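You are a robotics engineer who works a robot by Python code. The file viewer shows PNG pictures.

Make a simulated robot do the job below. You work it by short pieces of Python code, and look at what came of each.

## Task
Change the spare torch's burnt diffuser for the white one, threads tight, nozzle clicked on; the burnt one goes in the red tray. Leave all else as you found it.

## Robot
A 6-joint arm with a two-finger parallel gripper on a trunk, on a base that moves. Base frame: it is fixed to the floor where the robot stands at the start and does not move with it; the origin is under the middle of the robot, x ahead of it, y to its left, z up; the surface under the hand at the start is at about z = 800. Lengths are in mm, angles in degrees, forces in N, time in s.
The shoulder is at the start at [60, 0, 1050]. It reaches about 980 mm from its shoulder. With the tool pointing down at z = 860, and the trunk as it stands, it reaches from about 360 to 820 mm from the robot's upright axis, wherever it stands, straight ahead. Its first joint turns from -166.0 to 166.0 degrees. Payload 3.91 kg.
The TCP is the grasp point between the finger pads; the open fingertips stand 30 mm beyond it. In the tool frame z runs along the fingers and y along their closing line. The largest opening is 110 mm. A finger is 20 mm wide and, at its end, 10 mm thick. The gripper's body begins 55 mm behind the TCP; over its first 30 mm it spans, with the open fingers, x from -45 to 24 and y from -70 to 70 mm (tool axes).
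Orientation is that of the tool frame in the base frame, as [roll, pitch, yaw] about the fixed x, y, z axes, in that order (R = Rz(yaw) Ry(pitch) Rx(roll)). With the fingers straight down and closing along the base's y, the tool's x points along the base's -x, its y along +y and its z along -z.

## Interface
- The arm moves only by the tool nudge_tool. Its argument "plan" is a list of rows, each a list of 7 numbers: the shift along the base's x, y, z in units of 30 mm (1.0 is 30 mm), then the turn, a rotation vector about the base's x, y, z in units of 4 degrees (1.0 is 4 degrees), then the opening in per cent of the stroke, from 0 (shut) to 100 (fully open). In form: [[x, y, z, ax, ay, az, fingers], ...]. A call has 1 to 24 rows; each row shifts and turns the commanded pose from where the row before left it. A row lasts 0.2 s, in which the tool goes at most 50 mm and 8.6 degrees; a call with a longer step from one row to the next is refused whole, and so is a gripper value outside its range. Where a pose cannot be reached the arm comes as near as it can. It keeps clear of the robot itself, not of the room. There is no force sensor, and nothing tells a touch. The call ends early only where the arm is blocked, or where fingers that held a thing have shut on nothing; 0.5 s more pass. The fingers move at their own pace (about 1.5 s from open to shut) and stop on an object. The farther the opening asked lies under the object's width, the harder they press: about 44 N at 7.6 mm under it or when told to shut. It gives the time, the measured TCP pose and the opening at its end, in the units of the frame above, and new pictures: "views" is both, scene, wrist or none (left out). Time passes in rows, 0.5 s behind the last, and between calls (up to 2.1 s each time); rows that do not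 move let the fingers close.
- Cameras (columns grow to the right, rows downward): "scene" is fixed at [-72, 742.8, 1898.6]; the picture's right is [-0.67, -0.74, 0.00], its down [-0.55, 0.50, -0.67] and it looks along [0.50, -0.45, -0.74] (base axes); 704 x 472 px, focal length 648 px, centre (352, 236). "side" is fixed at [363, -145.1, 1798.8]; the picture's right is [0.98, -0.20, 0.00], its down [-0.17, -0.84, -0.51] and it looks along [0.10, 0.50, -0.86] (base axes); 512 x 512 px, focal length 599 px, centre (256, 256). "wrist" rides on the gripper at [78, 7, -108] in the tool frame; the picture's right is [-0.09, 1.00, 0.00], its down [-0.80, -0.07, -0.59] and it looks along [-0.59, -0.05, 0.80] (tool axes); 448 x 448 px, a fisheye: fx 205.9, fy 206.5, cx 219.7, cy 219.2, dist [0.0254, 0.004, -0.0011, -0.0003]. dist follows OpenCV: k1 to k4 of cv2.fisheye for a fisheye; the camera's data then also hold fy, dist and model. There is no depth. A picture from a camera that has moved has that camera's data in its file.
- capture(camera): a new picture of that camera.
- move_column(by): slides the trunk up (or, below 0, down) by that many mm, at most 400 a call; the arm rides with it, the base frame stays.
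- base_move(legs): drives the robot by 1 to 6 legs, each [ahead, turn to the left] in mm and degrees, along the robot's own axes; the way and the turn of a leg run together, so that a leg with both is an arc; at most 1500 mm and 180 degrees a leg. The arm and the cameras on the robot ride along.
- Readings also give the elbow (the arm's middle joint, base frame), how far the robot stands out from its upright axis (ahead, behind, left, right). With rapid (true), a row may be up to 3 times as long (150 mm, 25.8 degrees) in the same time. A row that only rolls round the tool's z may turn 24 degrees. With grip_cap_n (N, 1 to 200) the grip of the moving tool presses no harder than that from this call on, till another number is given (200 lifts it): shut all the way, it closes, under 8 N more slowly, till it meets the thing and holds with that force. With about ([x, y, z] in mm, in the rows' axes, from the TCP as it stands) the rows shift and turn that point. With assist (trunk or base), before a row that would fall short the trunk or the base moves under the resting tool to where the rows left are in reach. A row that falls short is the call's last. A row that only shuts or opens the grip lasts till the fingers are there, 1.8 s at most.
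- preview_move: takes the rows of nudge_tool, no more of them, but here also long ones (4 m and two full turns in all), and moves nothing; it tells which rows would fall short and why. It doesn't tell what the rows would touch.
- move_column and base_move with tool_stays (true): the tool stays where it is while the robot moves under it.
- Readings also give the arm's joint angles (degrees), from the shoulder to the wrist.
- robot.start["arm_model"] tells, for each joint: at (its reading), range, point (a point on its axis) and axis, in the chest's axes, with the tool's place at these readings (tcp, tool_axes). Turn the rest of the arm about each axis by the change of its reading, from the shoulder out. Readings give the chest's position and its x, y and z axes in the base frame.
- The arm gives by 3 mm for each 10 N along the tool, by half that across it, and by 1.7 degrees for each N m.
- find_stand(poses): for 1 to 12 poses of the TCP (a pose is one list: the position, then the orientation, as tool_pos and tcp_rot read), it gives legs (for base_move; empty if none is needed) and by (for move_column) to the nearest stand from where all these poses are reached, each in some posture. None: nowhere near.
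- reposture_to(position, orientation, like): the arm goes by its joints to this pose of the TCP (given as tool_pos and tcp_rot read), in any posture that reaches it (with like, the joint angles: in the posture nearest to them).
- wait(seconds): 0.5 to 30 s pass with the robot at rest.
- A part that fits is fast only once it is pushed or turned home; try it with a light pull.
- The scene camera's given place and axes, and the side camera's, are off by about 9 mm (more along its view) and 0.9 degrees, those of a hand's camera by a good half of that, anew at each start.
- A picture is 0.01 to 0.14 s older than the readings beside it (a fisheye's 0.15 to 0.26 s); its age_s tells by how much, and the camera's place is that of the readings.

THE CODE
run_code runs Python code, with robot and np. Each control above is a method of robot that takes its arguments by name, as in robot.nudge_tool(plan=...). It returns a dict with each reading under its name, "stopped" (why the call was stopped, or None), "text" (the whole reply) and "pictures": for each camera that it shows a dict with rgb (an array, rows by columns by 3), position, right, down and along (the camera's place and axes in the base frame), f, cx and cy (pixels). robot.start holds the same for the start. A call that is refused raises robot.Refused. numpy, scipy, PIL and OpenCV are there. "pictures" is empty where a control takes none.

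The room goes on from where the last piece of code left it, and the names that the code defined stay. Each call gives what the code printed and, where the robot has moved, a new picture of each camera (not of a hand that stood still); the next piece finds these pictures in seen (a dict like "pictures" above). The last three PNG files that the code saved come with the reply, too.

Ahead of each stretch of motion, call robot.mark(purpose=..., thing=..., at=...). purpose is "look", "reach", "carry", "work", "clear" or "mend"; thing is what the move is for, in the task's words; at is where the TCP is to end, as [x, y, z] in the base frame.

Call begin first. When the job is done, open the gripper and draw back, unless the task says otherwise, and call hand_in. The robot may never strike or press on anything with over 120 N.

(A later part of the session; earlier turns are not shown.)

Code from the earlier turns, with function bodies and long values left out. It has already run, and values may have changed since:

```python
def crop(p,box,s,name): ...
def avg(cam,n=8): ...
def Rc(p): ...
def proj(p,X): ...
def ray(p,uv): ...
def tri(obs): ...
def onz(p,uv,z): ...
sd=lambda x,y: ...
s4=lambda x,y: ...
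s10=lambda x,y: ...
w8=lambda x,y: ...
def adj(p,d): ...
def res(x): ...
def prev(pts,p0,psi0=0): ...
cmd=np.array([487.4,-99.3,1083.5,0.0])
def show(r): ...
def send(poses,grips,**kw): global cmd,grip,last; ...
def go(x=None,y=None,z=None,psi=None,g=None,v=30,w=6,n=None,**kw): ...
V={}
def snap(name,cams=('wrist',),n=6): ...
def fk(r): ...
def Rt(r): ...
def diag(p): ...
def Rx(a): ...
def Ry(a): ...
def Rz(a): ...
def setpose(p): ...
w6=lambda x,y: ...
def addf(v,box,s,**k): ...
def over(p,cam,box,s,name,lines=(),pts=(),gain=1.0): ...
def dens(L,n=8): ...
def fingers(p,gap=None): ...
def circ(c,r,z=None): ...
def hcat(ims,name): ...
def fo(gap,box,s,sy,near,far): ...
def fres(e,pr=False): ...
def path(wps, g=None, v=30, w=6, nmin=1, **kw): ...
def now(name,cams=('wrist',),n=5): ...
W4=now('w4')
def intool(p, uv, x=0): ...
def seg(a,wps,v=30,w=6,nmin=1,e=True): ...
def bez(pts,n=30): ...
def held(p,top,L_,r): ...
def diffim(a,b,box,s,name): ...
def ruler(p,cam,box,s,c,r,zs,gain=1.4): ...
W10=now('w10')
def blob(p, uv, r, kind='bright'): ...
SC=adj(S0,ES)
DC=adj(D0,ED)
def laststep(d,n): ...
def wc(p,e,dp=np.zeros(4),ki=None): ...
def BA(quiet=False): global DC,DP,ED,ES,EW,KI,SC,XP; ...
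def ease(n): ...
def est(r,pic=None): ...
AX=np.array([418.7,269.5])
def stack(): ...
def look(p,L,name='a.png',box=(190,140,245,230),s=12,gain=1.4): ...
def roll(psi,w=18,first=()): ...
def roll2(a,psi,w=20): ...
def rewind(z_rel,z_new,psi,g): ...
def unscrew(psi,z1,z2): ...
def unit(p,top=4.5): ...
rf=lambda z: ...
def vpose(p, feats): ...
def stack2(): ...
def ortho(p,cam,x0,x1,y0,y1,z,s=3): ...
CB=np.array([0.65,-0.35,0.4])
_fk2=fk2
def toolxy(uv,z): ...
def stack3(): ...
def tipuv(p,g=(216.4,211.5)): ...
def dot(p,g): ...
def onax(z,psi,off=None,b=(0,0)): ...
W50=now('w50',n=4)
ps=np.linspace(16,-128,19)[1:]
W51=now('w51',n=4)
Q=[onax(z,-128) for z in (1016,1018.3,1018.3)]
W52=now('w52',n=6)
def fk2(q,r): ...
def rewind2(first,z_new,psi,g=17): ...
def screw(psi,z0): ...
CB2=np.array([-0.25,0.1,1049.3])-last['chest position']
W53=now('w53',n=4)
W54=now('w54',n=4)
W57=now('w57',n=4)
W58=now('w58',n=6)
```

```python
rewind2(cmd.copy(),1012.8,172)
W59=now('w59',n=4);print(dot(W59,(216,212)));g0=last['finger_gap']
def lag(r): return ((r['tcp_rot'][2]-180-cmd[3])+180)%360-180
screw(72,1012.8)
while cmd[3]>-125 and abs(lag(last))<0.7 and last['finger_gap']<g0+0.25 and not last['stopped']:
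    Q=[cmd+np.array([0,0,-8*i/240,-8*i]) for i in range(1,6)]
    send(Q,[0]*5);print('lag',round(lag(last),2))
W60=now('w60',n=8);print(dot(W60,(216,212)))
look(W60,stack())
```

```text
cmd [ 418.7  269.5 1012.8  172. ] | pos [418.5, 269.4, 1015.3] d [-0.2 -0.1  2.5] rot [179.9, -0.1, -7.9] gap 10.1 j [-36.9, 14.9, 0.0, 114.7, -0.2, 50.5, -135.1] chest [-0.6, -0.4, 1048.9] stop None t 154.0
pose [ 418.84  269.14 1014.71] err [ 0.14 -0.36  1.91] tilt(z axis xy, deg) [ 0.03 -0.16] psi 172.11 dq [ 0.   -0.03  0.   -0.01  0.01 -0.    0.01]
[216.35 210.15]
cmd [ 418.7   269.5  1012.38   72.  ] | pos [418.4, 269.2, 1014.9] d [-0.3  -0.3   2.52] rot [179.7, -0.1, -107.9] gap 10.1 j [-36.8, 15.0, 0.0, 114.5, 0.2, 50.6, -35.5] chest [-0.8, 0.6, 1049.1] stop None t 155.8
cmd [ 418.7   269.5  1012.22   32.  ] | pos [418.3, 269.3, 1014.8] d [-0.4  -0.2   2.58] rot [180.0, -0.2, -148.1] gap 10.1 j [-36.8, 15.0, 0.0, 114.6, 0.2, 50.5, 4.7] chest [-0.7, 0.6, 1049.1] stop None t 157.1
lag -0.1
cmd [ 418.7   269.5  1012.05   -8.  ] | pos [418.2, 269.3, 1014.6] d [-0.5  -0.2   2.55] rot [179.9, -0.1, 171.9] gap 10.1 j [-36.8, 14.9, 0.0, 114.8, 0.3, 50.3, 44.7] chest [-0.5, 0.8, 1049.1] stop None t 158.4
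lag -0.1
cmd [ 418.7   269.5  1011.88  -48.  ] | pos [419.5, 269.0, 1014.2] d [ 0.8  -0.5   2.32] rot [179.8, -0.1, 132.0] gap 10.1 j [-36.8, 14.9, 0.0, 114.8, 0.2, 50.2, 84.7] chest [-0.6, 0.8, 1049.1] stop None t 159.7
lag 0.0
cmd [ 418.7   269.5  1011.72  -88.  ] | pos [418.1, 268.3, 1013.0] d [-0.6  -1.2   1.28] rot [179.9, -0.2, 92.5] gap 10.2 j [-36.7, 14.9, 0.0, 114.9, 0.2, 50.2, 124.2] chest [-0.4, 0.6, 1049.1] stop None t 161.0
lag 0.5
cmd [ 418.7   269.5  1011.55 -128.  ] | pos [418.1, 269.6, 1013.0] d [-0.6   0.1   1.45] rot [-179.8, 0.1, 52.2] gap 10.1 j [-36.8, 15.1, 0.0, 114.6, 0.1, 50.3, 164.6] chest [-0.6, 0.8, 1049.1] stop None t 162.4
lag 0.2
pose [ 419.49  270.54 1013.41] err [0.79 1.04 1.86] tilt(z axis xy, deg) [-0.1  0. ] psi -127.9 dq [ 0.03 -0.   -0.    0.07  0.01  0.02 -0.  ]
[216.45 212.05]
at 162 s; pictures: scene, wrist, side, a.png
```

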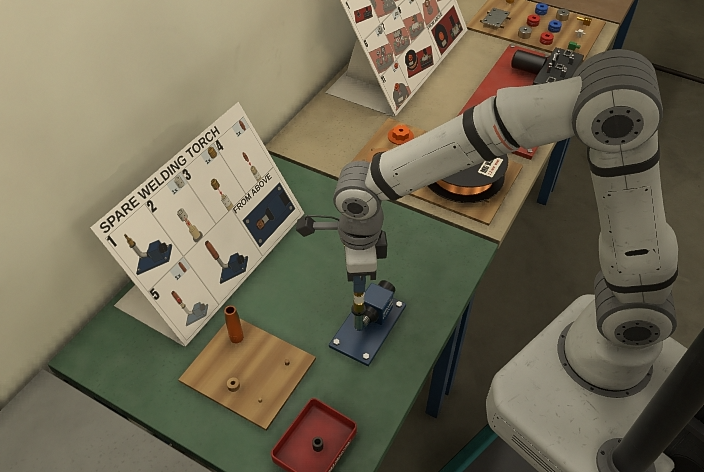

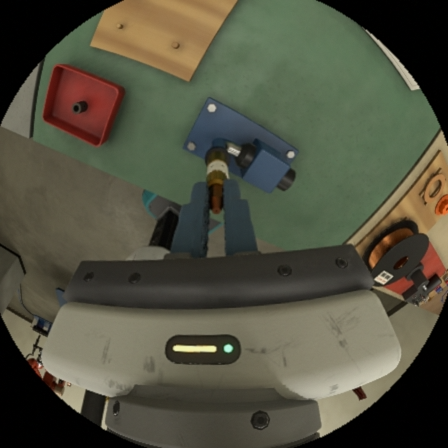

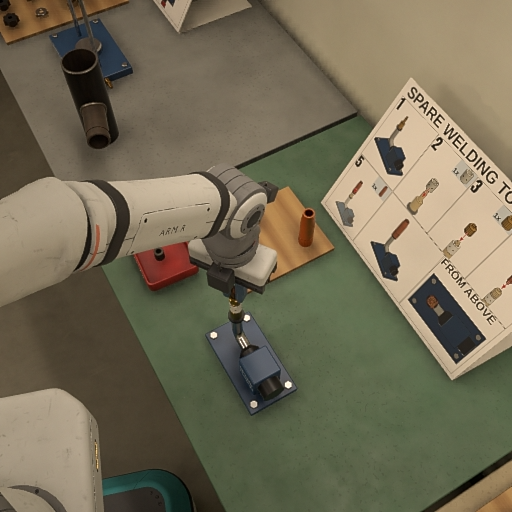

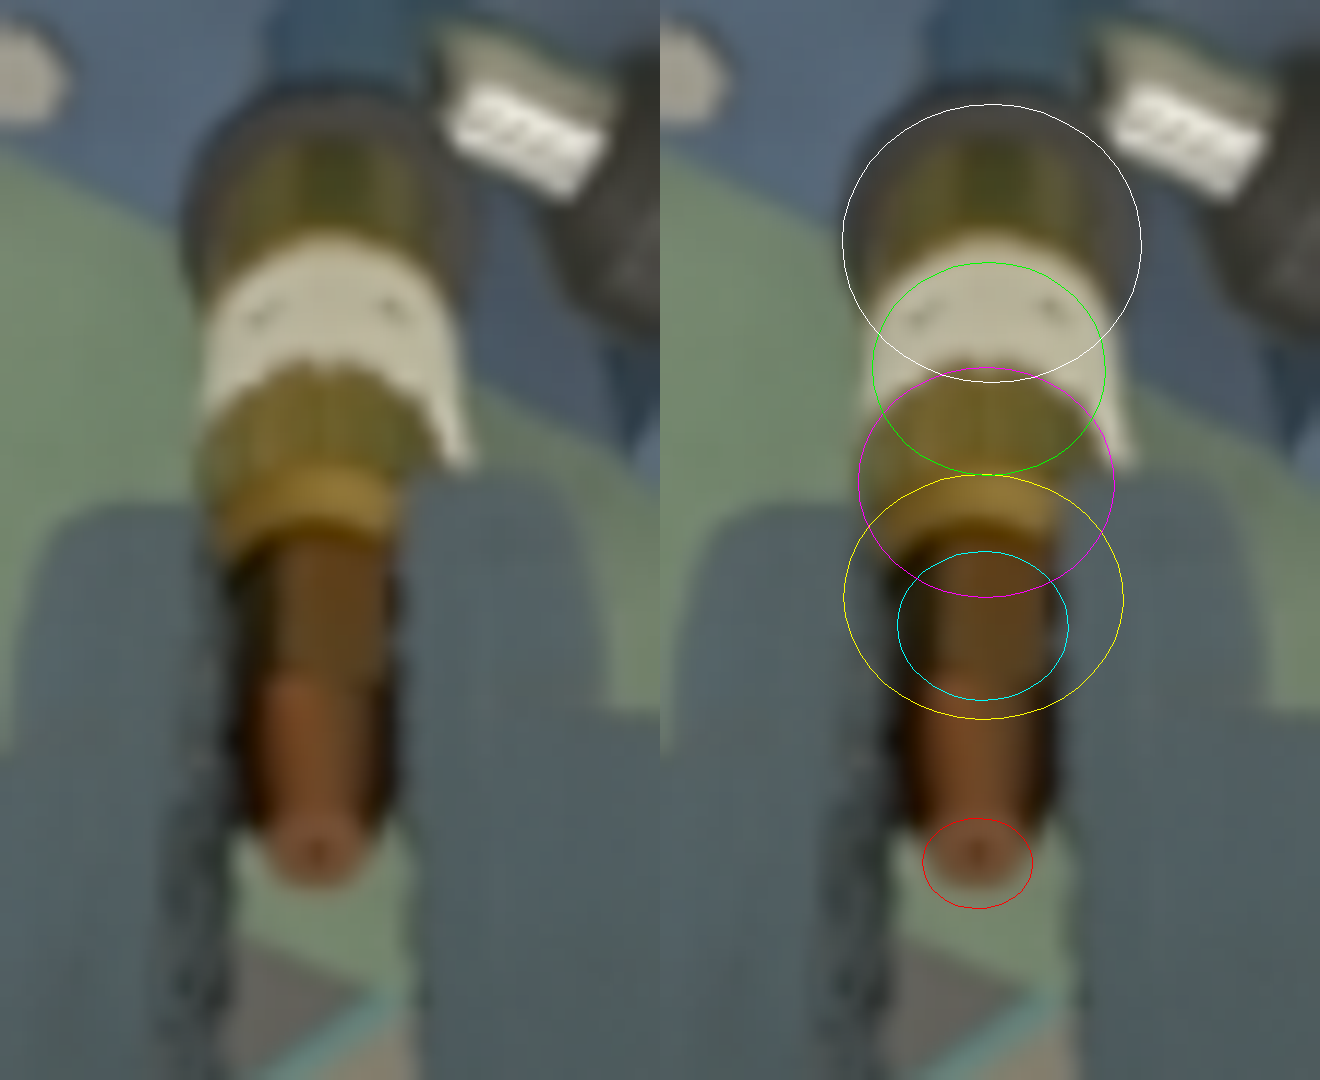

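```python
robot.mark(purpose='reach',thing='tip holder',at=[AX[0],AX[1],994])
Q=[np.r_[AX,1012.6,-128]]*2;G=[0,25]
R_=roll2(Q[-1],-40,22);Q+=R_;G+=[25]*len(R_)
R_=seg(Q[-1],[[418.6,269.4,994.2,-8]],v=5,w=6.4);R_+=[R_[-1]];Q+=R_;G+=[25]*len(R_)
send(Q,G)
CB2=np.array([-0.25,0.1,1049.3])-last['chest position'];print(CB2)
W61=now('w61',n=8);vpose(W61,dict(b2=(6,'bright'),b3=(6,'bright'),b1=(6,'bright')))
look(W61,stack(),box=(190,150,245,240))
```

```text
Traceback (most recent call last):
  File "code63", line 6, in <module>
    send(Q,G)
    ~~~~^^^^^
  File "code6", line 13, in send
    r=robot.nudge_tool(plan=rows,**kw); cmd=p; grip=g; last=r
Refused: row 10 steps farther than a row can; nothing moved
at 162 s; pictures: scene, wrist, side
```

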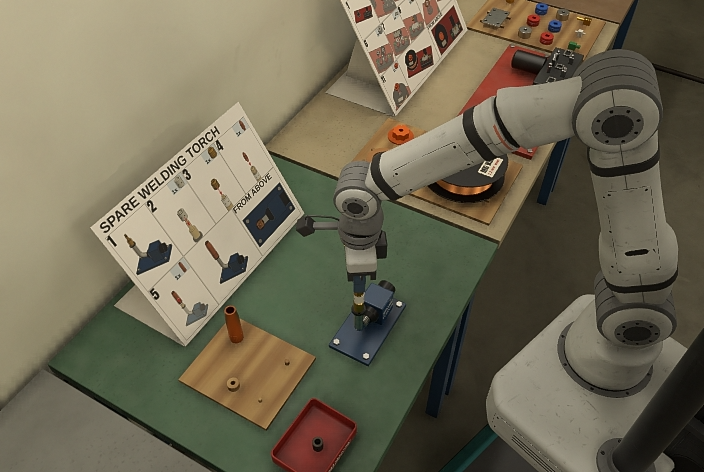

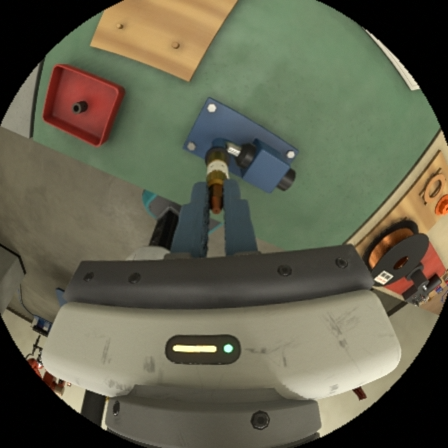

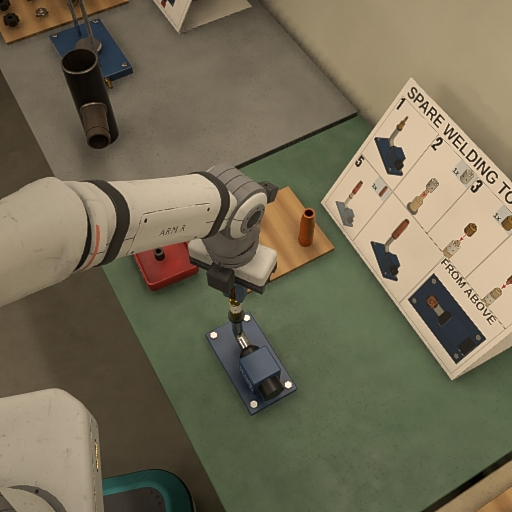

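```python
Q=[np.r_[AX,1012.6,-128]]*2;G=[0,25]
R_=roll2(Q[-1],-40,22);Q+=R_;G+=[25]*len(R_)
R_=seg(Q[-1],[[418.6,269.4,993.8,-8]],v=5,w=5.5);R_+=[R_[-1]];Q+=R_;G+=[25]*len(R_)
send(Q,G)
CB2=np.array([-0.25,0.1,1049.3])-last['chest position'];print(CB2)
W61=now('w61',n=8);vpose(W61,dict(b2=(6,'bright'),b3=(6,'bright'),b1=(6,'bright')))
look(W61,stack(),box=(190,150,245,240))
```

```text
cmd [418.6 269.4 993.8  -8. ] | pos [419.4, 268.6, 995.8] d [ 0.8 -0.8  2. ] rot [-179.9, 0.1, 171.8] gap 27.3 j [-36.7, 16.5, 0.0, 115.9, 0.0, 47.5, 44.8] chest [0.0, -1.2, 1049.6] stop None t 165.8
[-0.25  1.3  -0.3 ]
pose [419.84 268.38 995.19] err [ 1.24 -1.02  1.39] tilt(z axis xy, deg) [0.03 0.01] psi -8.1 dq [ 0.01  0.03 -0.    0.02 -0.02  0.01  0.  ]
vis pos [419.85 268.7  995.22] res [ 0.11  0.02 -0.09 -0.24  0.09  0.19]
at 166 s; pictures: scene, wrist, side, a.png
```

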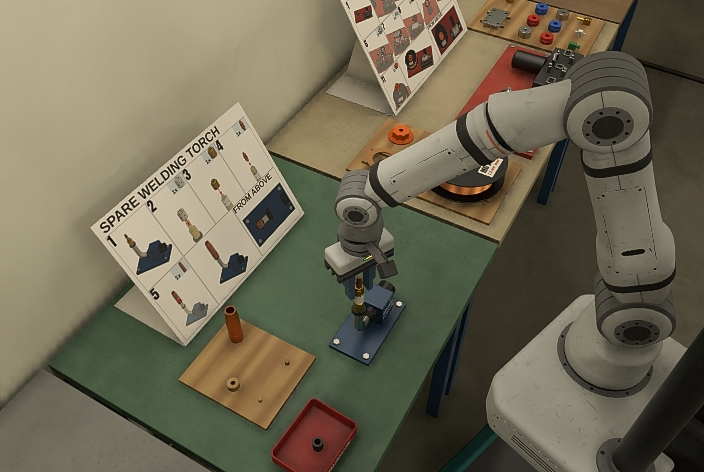

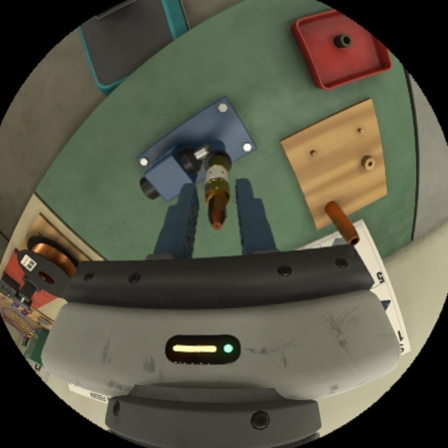

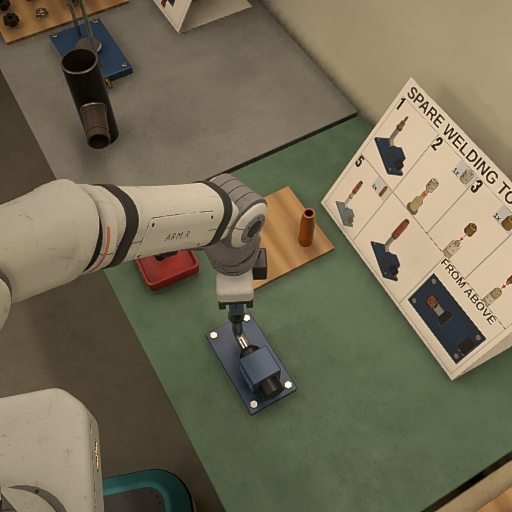

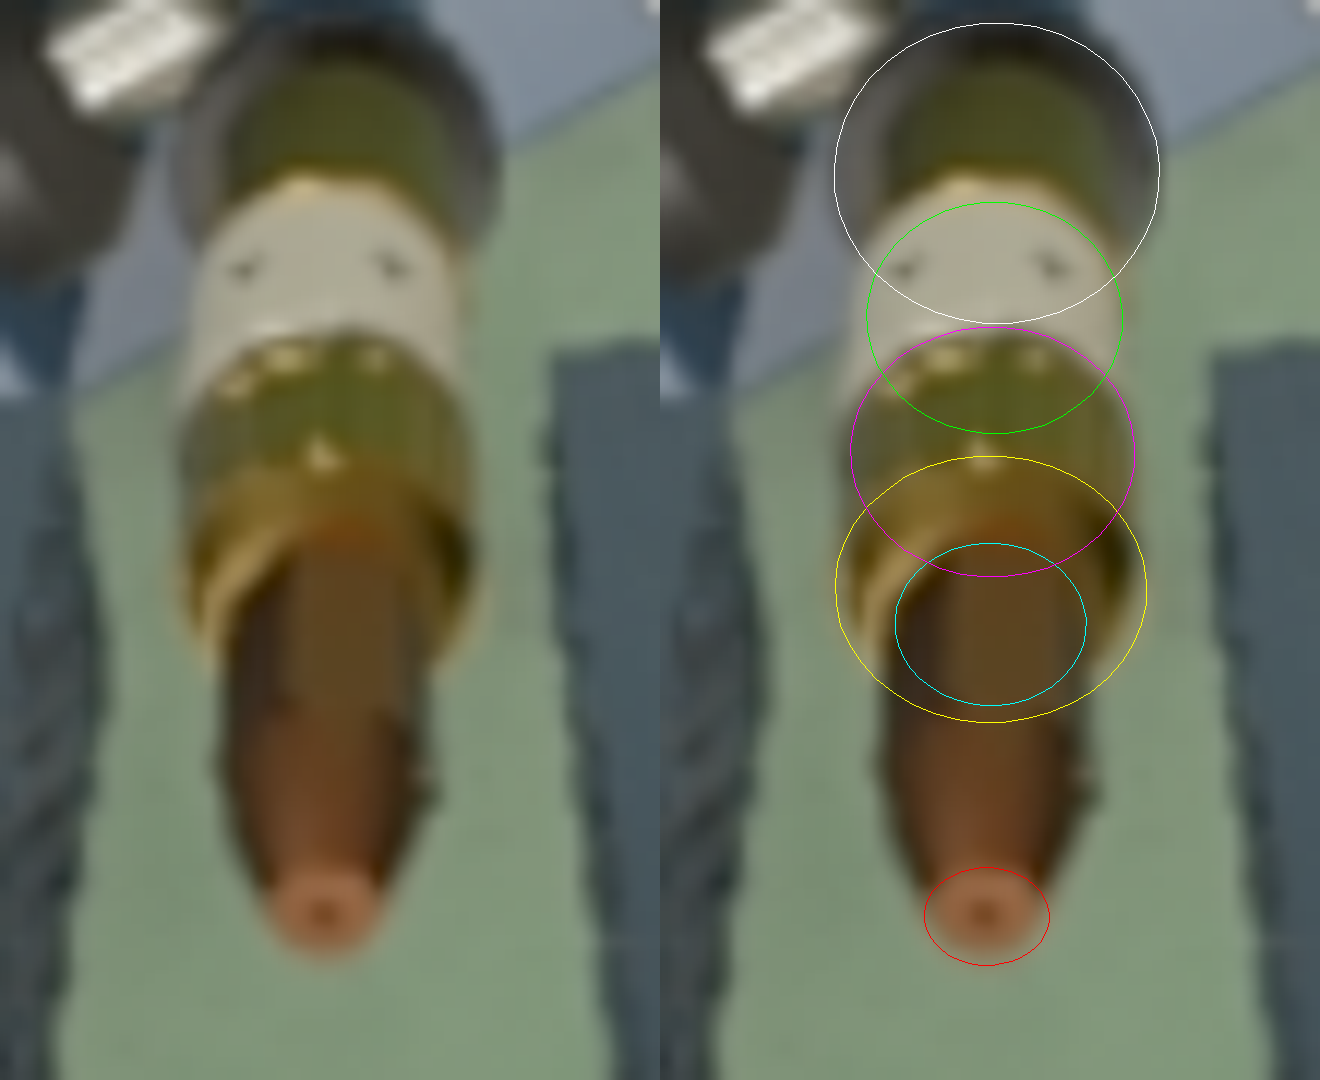

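```python
robot.mark(purpose='work',thing='tip holder',at=[AX[0],AX[1],994])
q=np.array([417.9,270.0,993.2,-8])
Q=[q,q]+[q+[0,0,0,-5*i] for i in range(1,7)]+[q+[0,0,0,-30]];G=[24]+[0]*8
send(Q,G);print('lag',lag(last))
W62=now('w62',n=8)
hcat([over(p,None,(190,150,245,240),12,None,gain=1.6) for p in(W61,W62)],'a.png')
```

```text
cmd [417.9 270.  993.2 -38. ] | pos [419.4, 269.5, 995.7] d [ 1.5 -0.5  2.5] rot [179.8, 0.0, 142.6] gap 16.6 j [-36.9, 16.5, 0.0, 115.9, 0.0, 47.5, 74.3] chest [0.0, -1.5, 1049.6] stop None t 168.3
lag 0.5999999999999943
pose [419.08 269.52 995.68] err [ 1.18 -0.48  2.48] tilt(z axis xy, deg) [0.08 0.08] psi -37.4 dq [ 0.01 -0.01  0.   -0.01  0.    0.   -0.01]
at 168 s; pictures: scene, wrist, side, a.png
```

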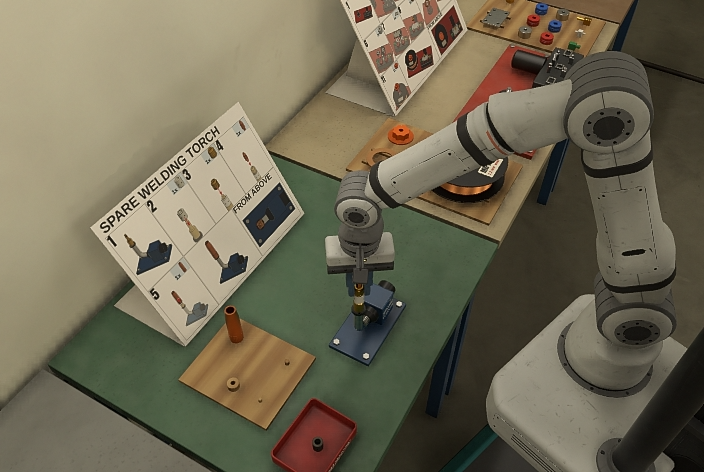

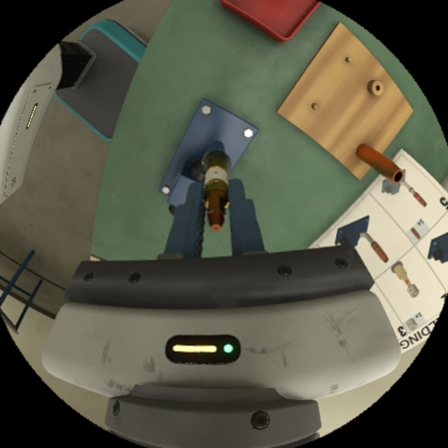

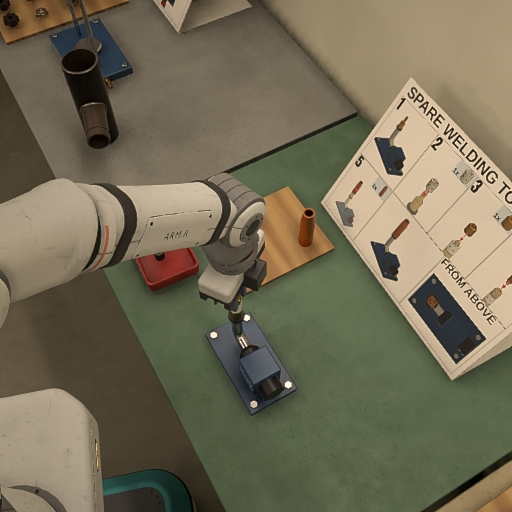

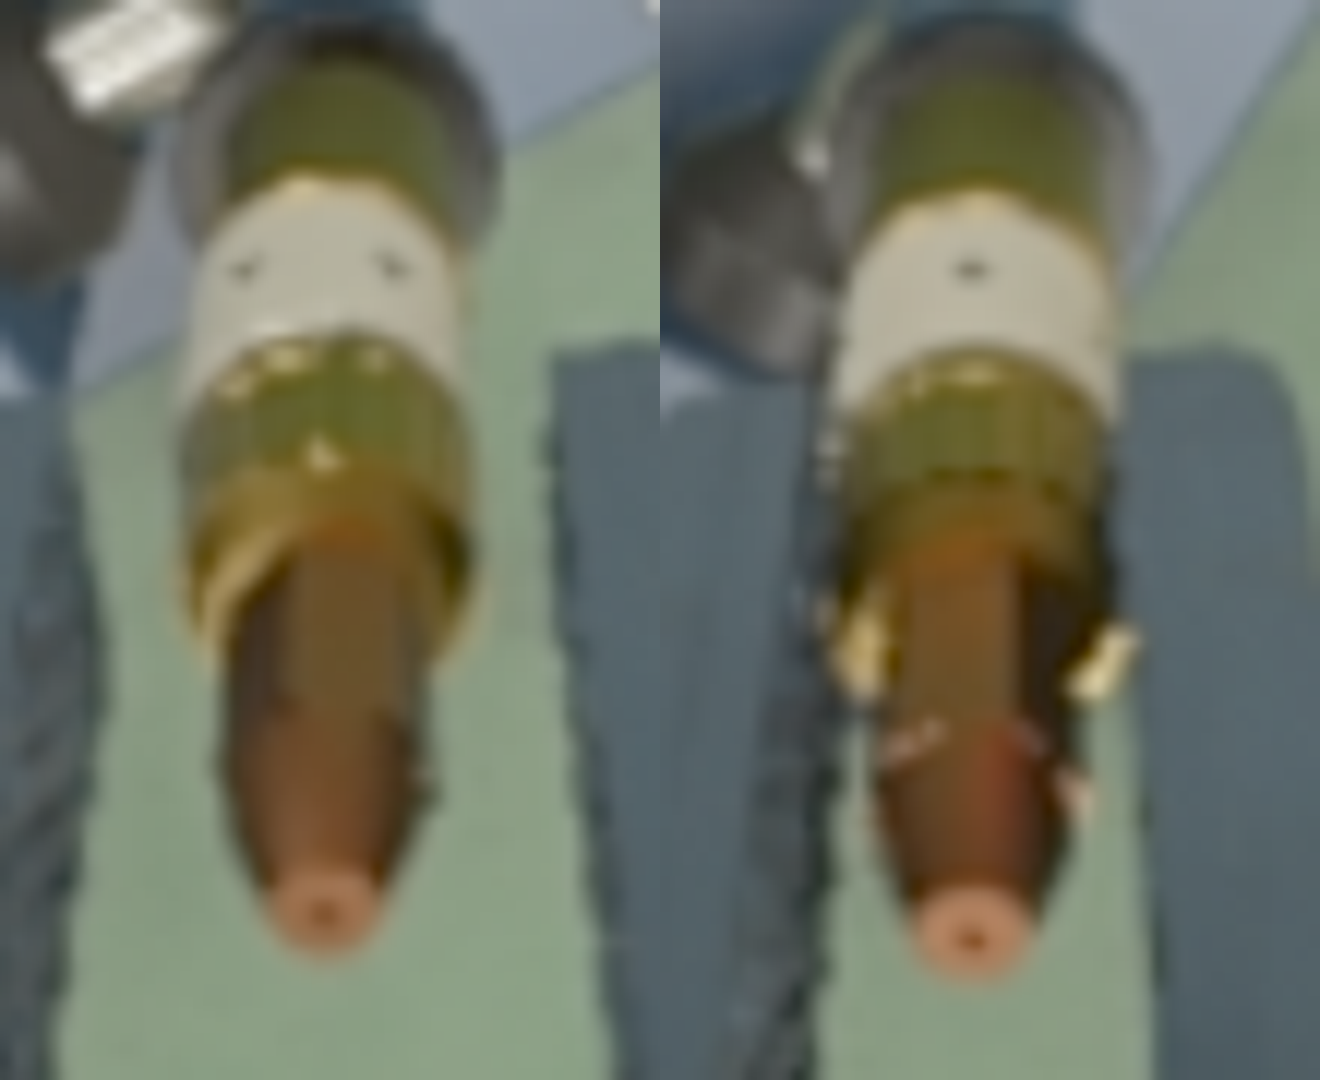

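```python
q=cmd.copy()
Q=[q+[0,0,0,-5*i] for i in range(1,7)]+[q+[0,0,0,-30]]
send(Q,[0]*7);print('lag',lag(last))
W63=now('w63',n=8)
hcat([over(p,None,(190,150,245,240),12,None,gain=1.6) for p in(W61,W63)],'a.png')
```

```text
cmd [417.9 270.  993.2 -68. ] | pos [419.3, 271.2, 994.5] d [1.4 1.2 1.3] rot [-179.9, 0.0, 112.3] gap 16.6 j [-37.0, 16.6, 0.0, 115.8, -0.1, 47.7, 104.8] chest [-0.3, -1.4, 1049.6] stop None t 169.8
lag 0.30000000000001137
pose [418.44 270.12 995.4 ] err [0.54 0.12 2.2 ] tilt(z axis xy, deg) [-0.01 -0.11] psi -67.7 dq [-0.    0.01 -0.   -0.01 -0.   -0.02 -0.03]
at 170 s; pictures: scene, wrist, side, a.png
```

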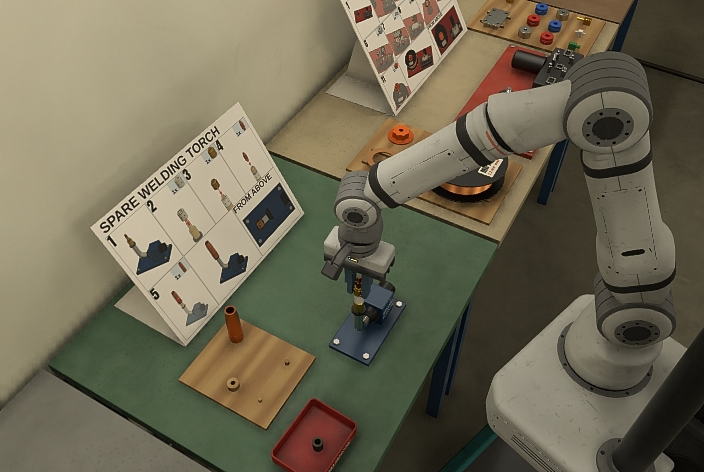

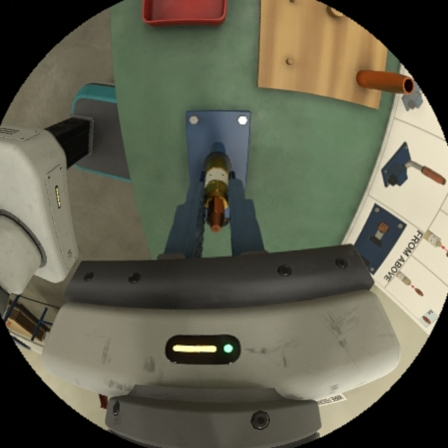

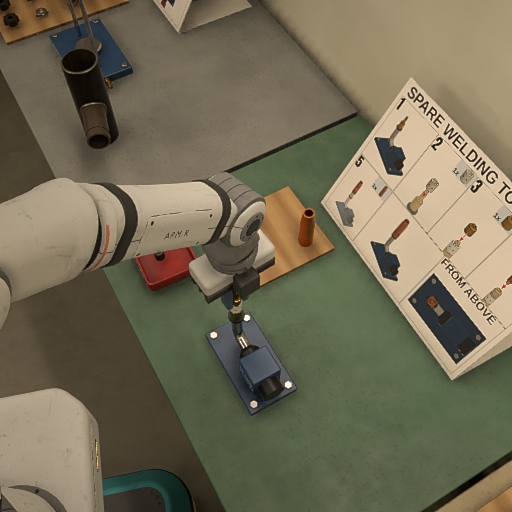

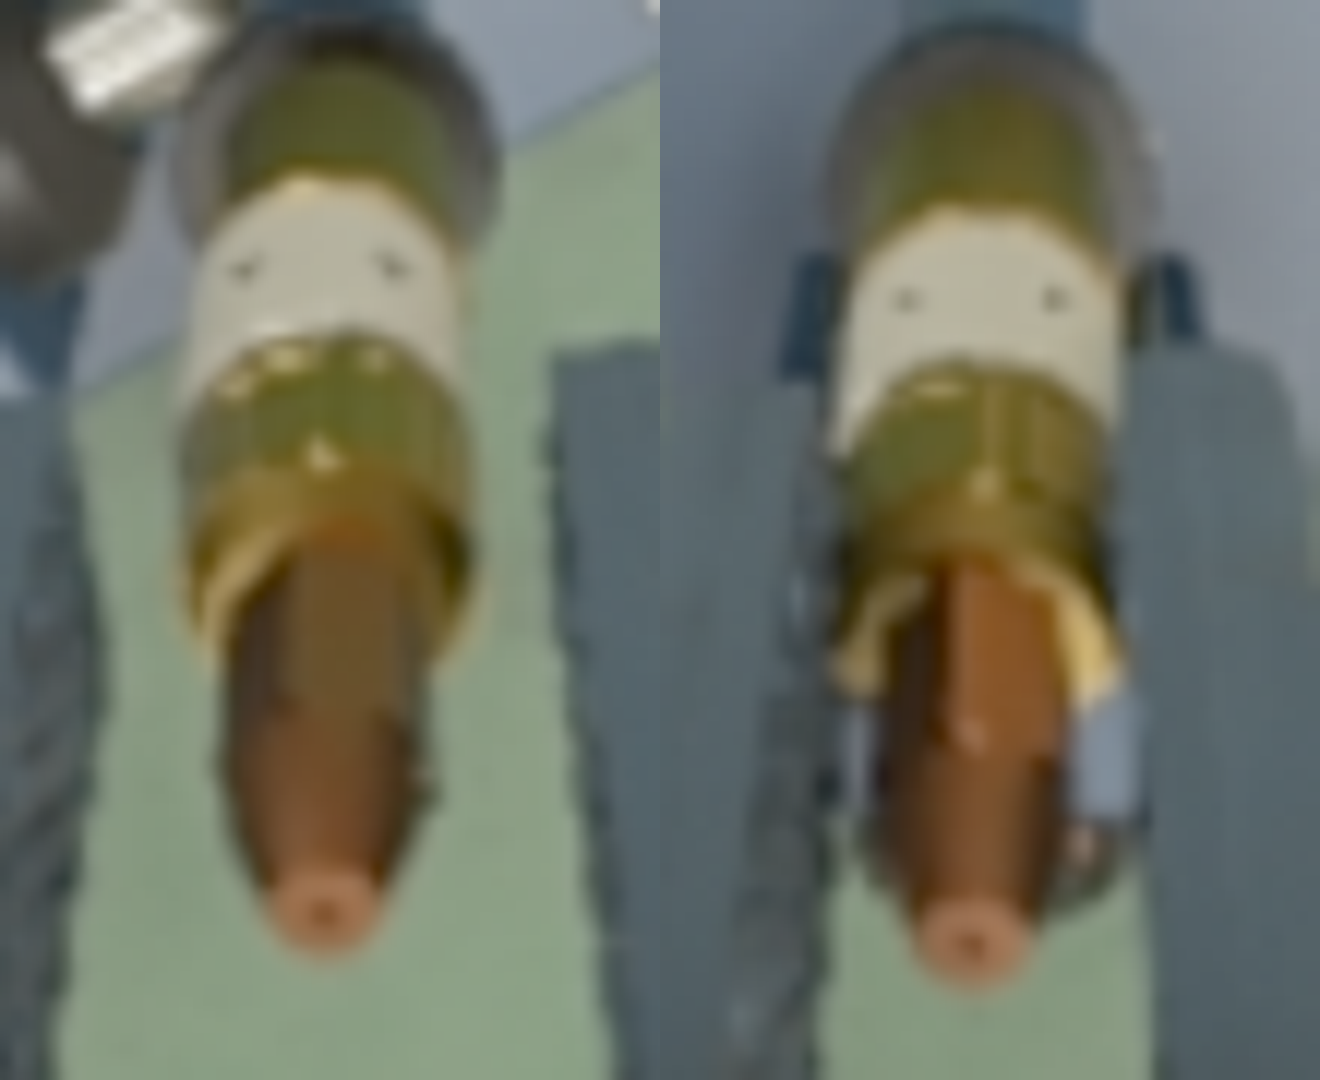

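```python
NZ=onz(wc(W10,EW,DP['W10']),(160+269/5,919/5),900.8);print(NZ)
robot.mark(purpose='clear',thing='tip holder',at=[AX[0],AX[1],1050])
Q=[np.array([418.2,269.8,994,-68])]*2;G=[0,30]
R_=seg(Q[-1],[[418.2,269.8,1050,-50]],v=14,w=5,e=False);Q+=R_;G+=[40]*len(R_)
send(Q,G)
robot.mark(purpose='reach',thing='nozzle',at=[NZ[0],NZ[1],879])
Q=seg(cmd,bez([cmd,[435,287,1075,-35],[NZ[0],NZ[1],1060,25],[NZ[0],NZ[1],945,36]]),v=21,w=6);Q+=[Q[-1]]
print(len(Q),np.abs(np.diff(np.array(Q),axis=0)).max(0))
send(Q,[40]*len(Q))
CB2=np.array([-0.15,0.1,1049.3])-last['chest position'];print(CB2)
W64=now('w64',('wrist','scene','side'),n=10)
look(W64,[circ(NZ,10.8),circ(NZ,7.7),circ(NZ,13.3,809.2)])
hcat([over(V[k],None,(345,270,375,322),12,None,gain=1.3) for k in('w9_scene','w64_scene')]+[over(V[k],None,(220,278,250,330),12,None,gain=1.3) for k in('w9_side','w64_side')],'b.png')
```

```text
[583.94 444.73 900.8 ]
cmd [ 418.2  269.8 1050.   -50. ] | pos [419.0, 269.7, 1053.5] d [ 0.8 -0.1  3.5] rot [179.9, 0.1, 129.8] gap 43.5 j [-37.0, 12.0, 0.0, 111.9, -0.1, 56.1, 87.3] chest [0.0, -1.2, 1049.6] stop None t 171.7
17 [17.41 18.4  16.97  8.07]
cmd [583.94 444.73 945.    36.  ] | pos [585.8, 445.7, 946.0] d [1.86 0.97 1.  ] rot [-180.0, 0.0, -144.0] gap 43.5 j [-40.3, 51.1, 0.0, 63.4, 0.0, 65.6, 4.3] chest [0.1, -1.0, 1049.6] stop None t 175.2
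[-0.25  1.1  -0.3 ]
pose [584.2  444.65 946.94] err [ 0.26 -0.09  1.94] tilt(z axis xy, deg) [-0.05 -0.06] psi 35.99 dq [ 0.01 -0.    0.   -0.03 -0.01 -0.02  0.  ]
at 175 s; pictures: scene, wrist, side, a.png, b.png
```

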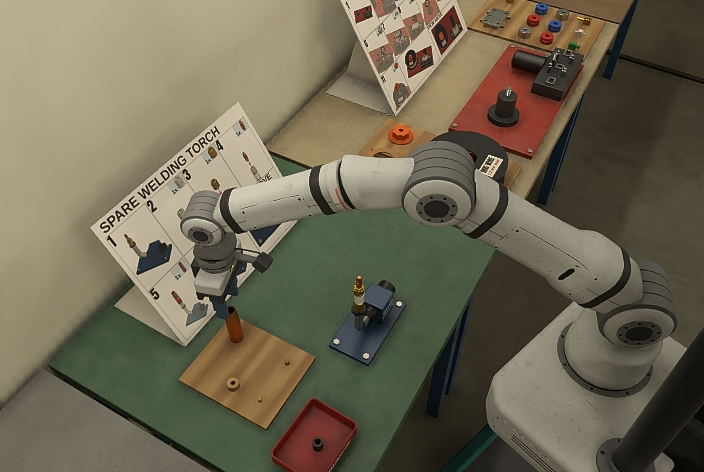

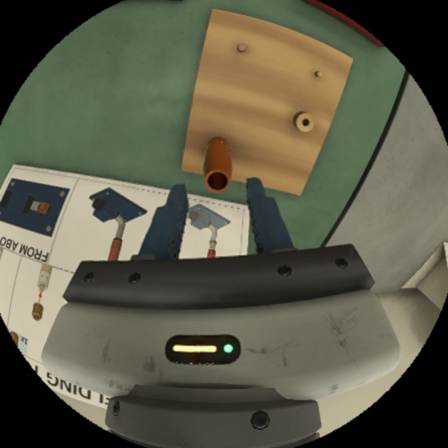

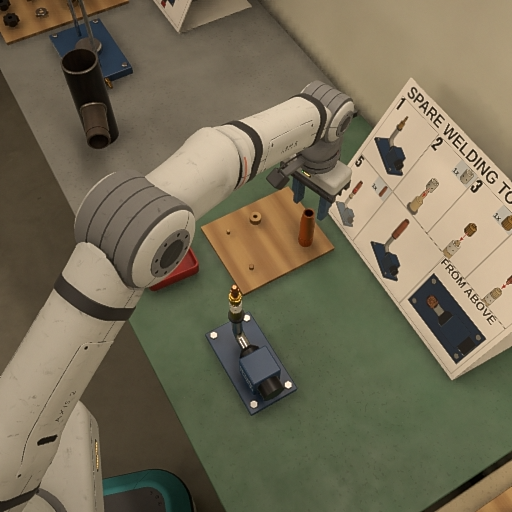

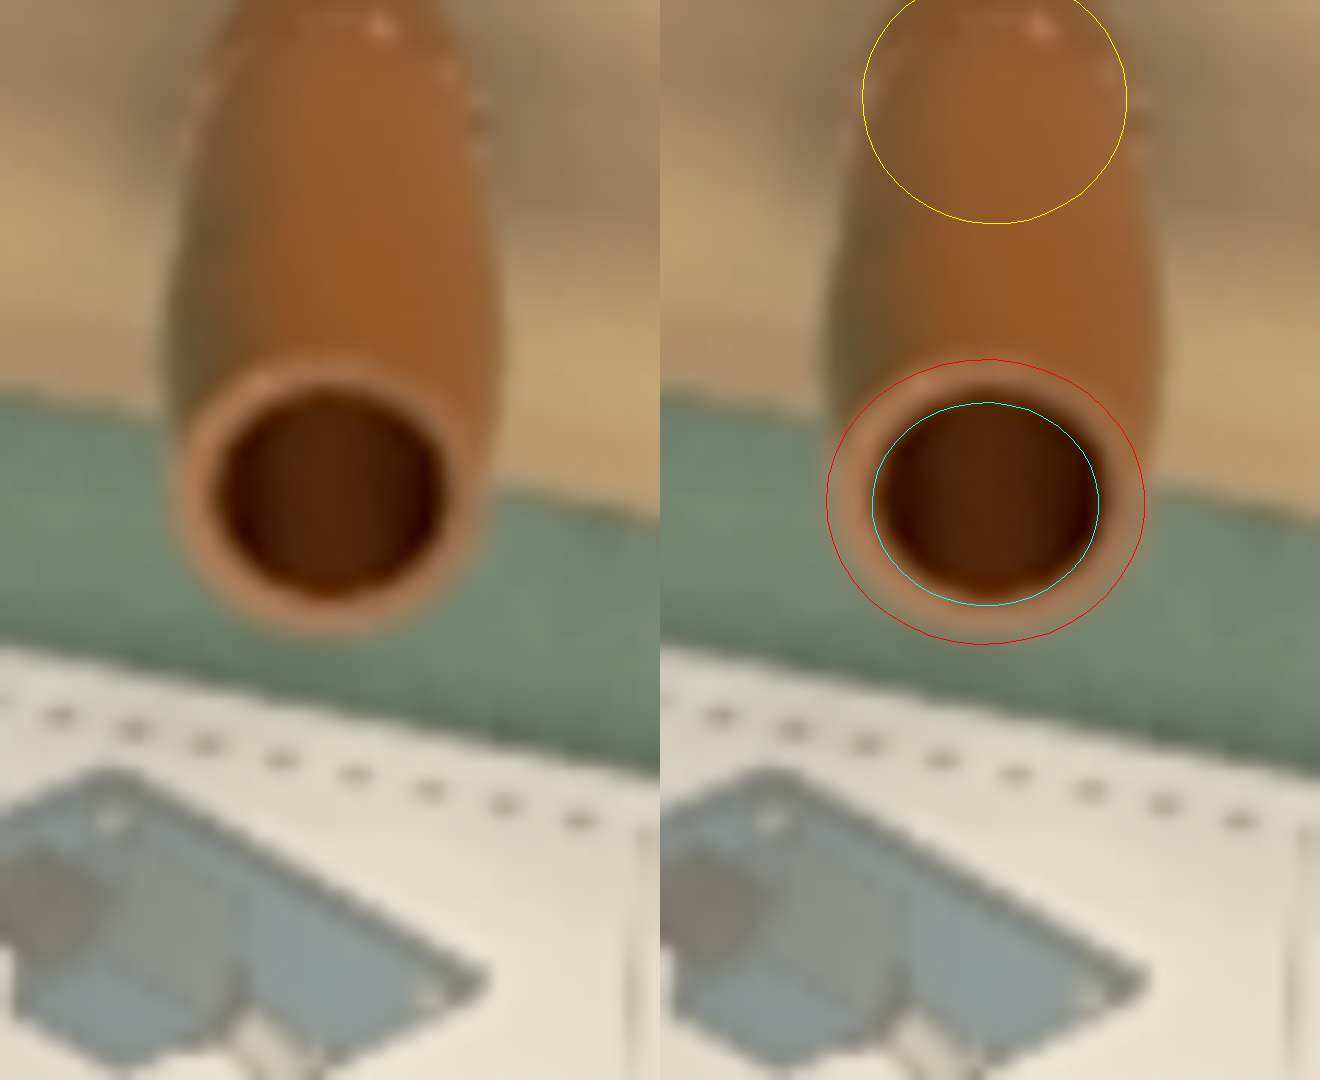

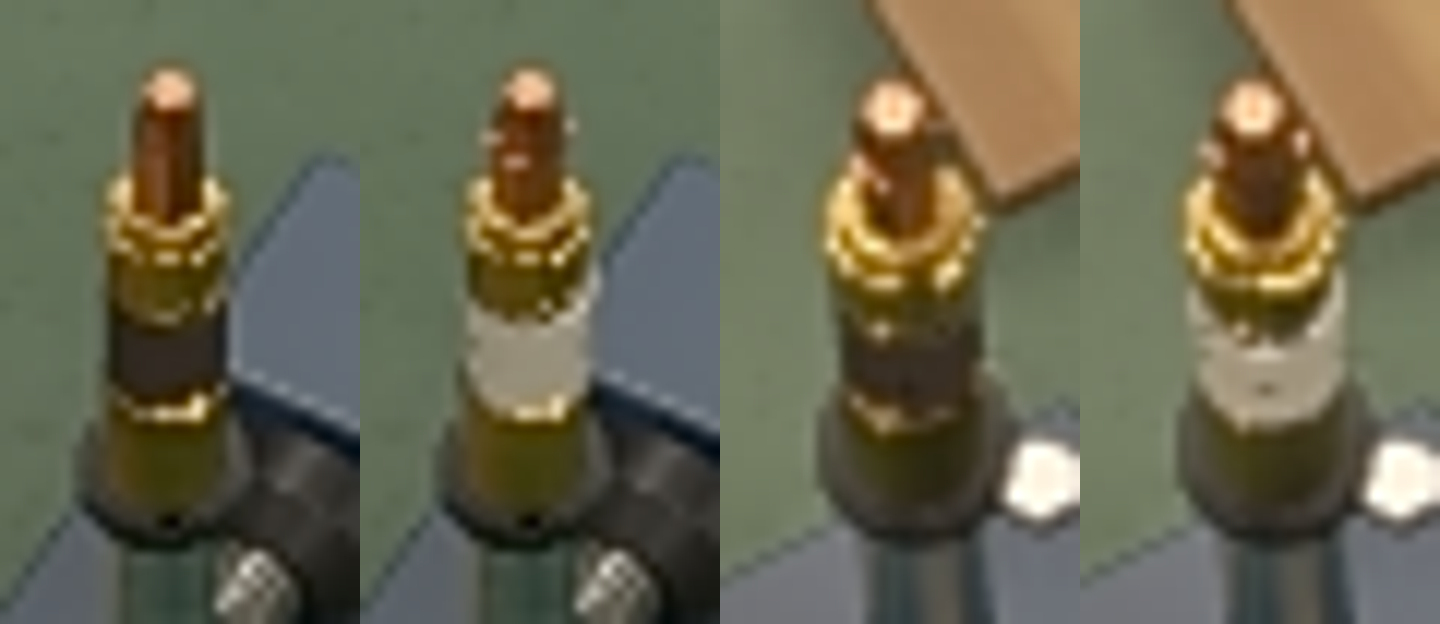

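```python
print([blob(V[k],(359.2,277.5),4) for k in('w9_scene','w64_scene')],[blob(V[k],(234.4,287),4) for k in('w9_side','w64_side')])
Q=seg(cmd,[[583.2,444.6,877.5,36]],v=10);Q+=[Q[-1]]*2
send(Q,[33]*len(Q))
W65=now('w65',n=8)
uv4=blob(W4,(215.6,240.3),17,'dark');uv=blob(W65,(215.6,239),17,'dark');print(uv4,uv)
print(toolxy(uv,W65['tp'][2]-900.8),toolxy(uv4,W4['tp'][2]-1008.4))
hcat([over(p,None,(180,140,255,260),9,None,gain=1.5) for p in(W4,W65)],'a.png')
```

```text
[array([359.08, 277.47]), array([359.07, 277.46])] [array([234.4, 287.1]), array([234.36, 287.1 ])]
cmd [583.2 444.6 877.5  36. ] | pos [582.6, 443.6, 877.9] d [-0.6 -1.   0.4] rot [-180.0, 0.0, -144.0] gap 36.3 j [-40.3, 55.6, 0.0, 65.9, 0.0, 58.6, 4.3] chest [-0.1, -1.2, 1049.6] stop None t 177.1
pose [583.26 443.98 878.16] err [ 0.06 -0.62  0.66] tilt(z axis xy, deg) [-0.08 -0.04] psi 35.98 dq [ 0.   -0.01  0.   -0.01  0.02  0.    0.  ]
[215.59 240.86] [217.35 242.38]
[ -1.51   0.8  -22.64] [ -0.16  -0.01 -22.79]
at 177 s; pictures: scene, wrist, side, a.png
```

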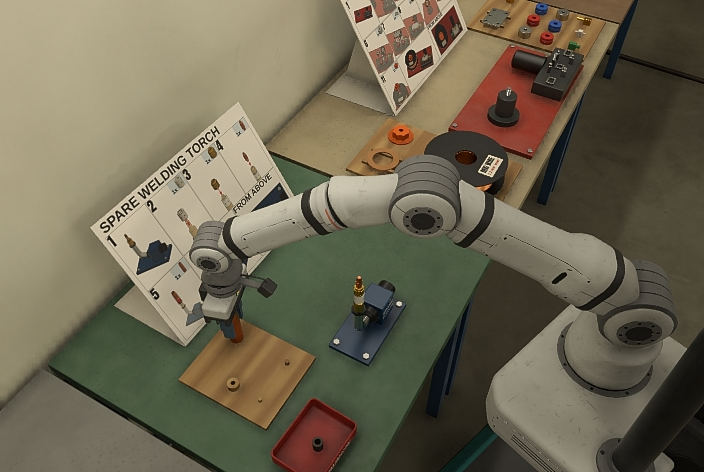

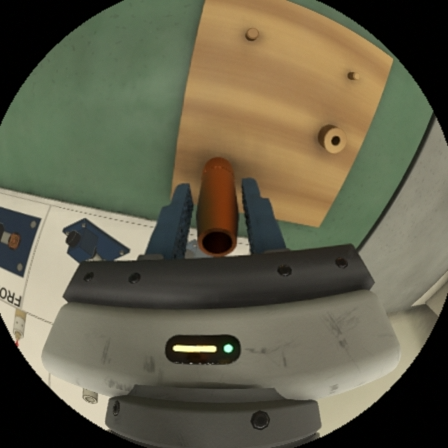

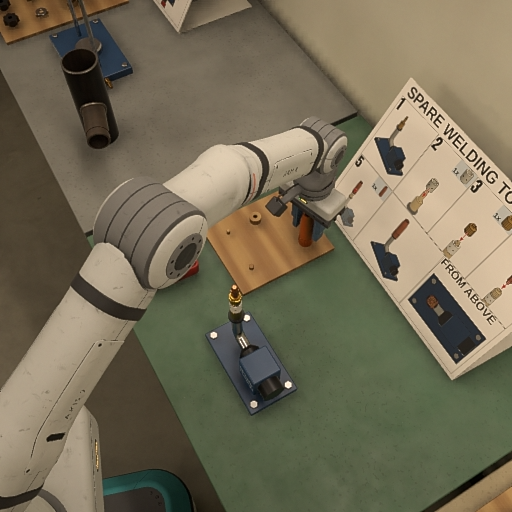

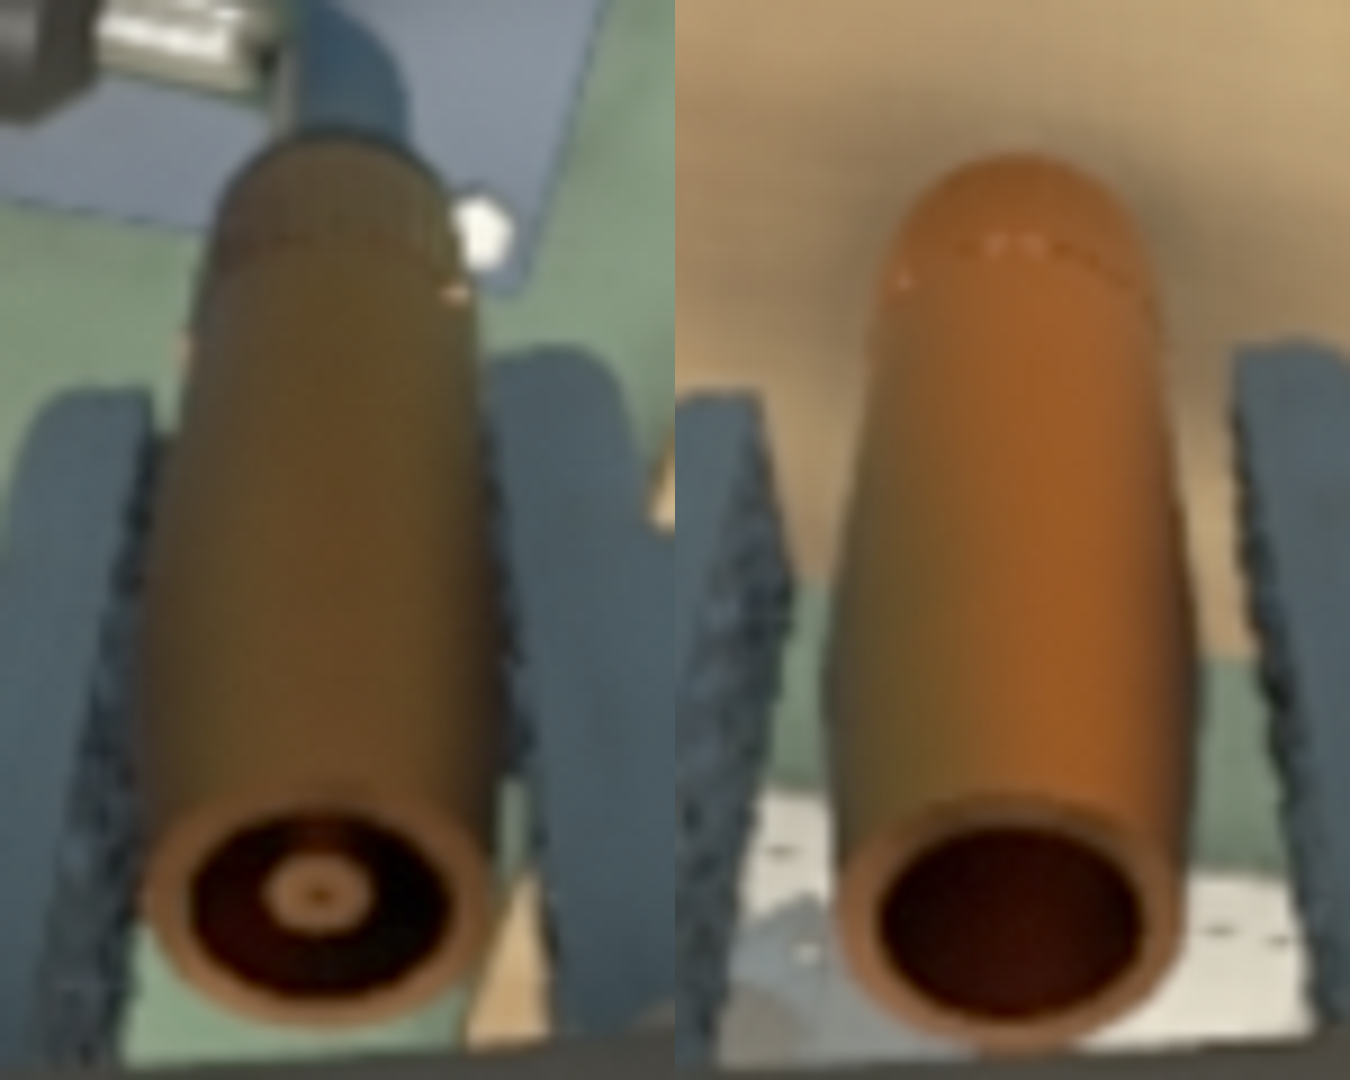

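```python
q=cmd+np.array([0.2,1.0,0.3,0])
send([q,q,q],[33,28,0])
W66=now('w66',n=8)
print(blob(W66,(215.6,240),17,'dark'))
if abs(last['finger_gap']-25.2)<1:
    robot.mark(purpose='carry',thing='nozzle',at=[AX[0],AX[1],986])
    Q=[np.r_[q[:2],z,36] for z in (883,891,903)]
    H=np.array([418.2,269.6,1084,36])
    Q+=seg(Q[-1],bez([Q[-1],np.r_[q[:2],1090,36],H+[0,0,70,0],H+[0,0,8,0]]),v=23);Q+=[H+[0,0,2,0],H,H]
    print(len(Q),np.array(Q)[-9:])
    send(Q,[0]*len(Q))
    CB2=np.array([-0.25,0.1,1049.3])-last['chest position']
    W67=now('w67',('wrist','scene','side'),n=8);print(blob(W67,(215.6,240),17,'dark'))
    BF2=dict(b2=(6,'bright'),b3=(6,'bright'));vpose(W67,BF2)
    hcat([over(p,None,(180,125,255,260),8,None,gain=1.5) for p in(W4,W67)],'a.png')
    hcat([over(V['w67_scene'],SC,(340,245,380,325),14,None,gain=1.3),over(V['w67_side'],DC,(215,250,255,330),14,None,gain=1.3)],'b.png')
```

```text
cmd [583.4 445.6 877.8  36. ] | pos [583.6, 445.0, 879.1] d [ 0.2 -0.6  1.3] rot [-180.0, 0.0, -144.0] gap 25.5 j [-40.3, 55.6, 0.0, 65.7, 0.0, 58.8, 4.3] chest [0.0, -1.2, 1049.6] stop None t 178.2
pose [583.83 444.48 879.23] err [ 0.43 -1.12  1.43] tilt(z axis xy, deg) [-0.05 -0.03] psi 36.0 dq [-0.01 -0.01  0.   -0.02  0.01 -0.02 -0.  ]
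[215.3  239.56]
23 [[ 467.71  322.34 1109.82   36.  ]
 [ 451.37  304.94 1114.2    36.  ]
 [ 437.02  289.65 1114.32   36.  ]
 [ 425.75  277.64 1109.63   36.  ]
 [ 419.58  271.07 1100.45   36.  ]
 [ 418.2   269.6  1092.     36.  ]
 [ 418.2   269.6  1086.     36.  ]
 [ 418.2   269.6  1084.     36.  ]
 [ 418.2   269.6  1084.     36.  ]]
cmd [ 418.2  269.6 1084.    36. ] | pos [418.6, 267.8, 1087.9] d [ 0.4 -1.8  3.9] rot [-180.0, 0.0, -144.0] gap 25.5 j [-36.7, 9.9, 0.0, 109.0, 0.0, 61.2, 0.8] chest [-0.2, -1.2, 1049.6] stop None t 182.9
pose [ 418.94  268.08 1086.58] err [ 0.74 -1.52  2.58] tilt(z axis xy, deg) [-0.05 -0.04] psi 35.97 dq [-0.03 -0.04  0.   -0.01 -0.01  0.01 -0.03]
[215.27 239.56]
vis pos [ 419.08  268.48 1086.61] res [0.1  0.16 0.06 0.03]
at 183 s; pictures: scene, wrist, side, a.png, b.png
```

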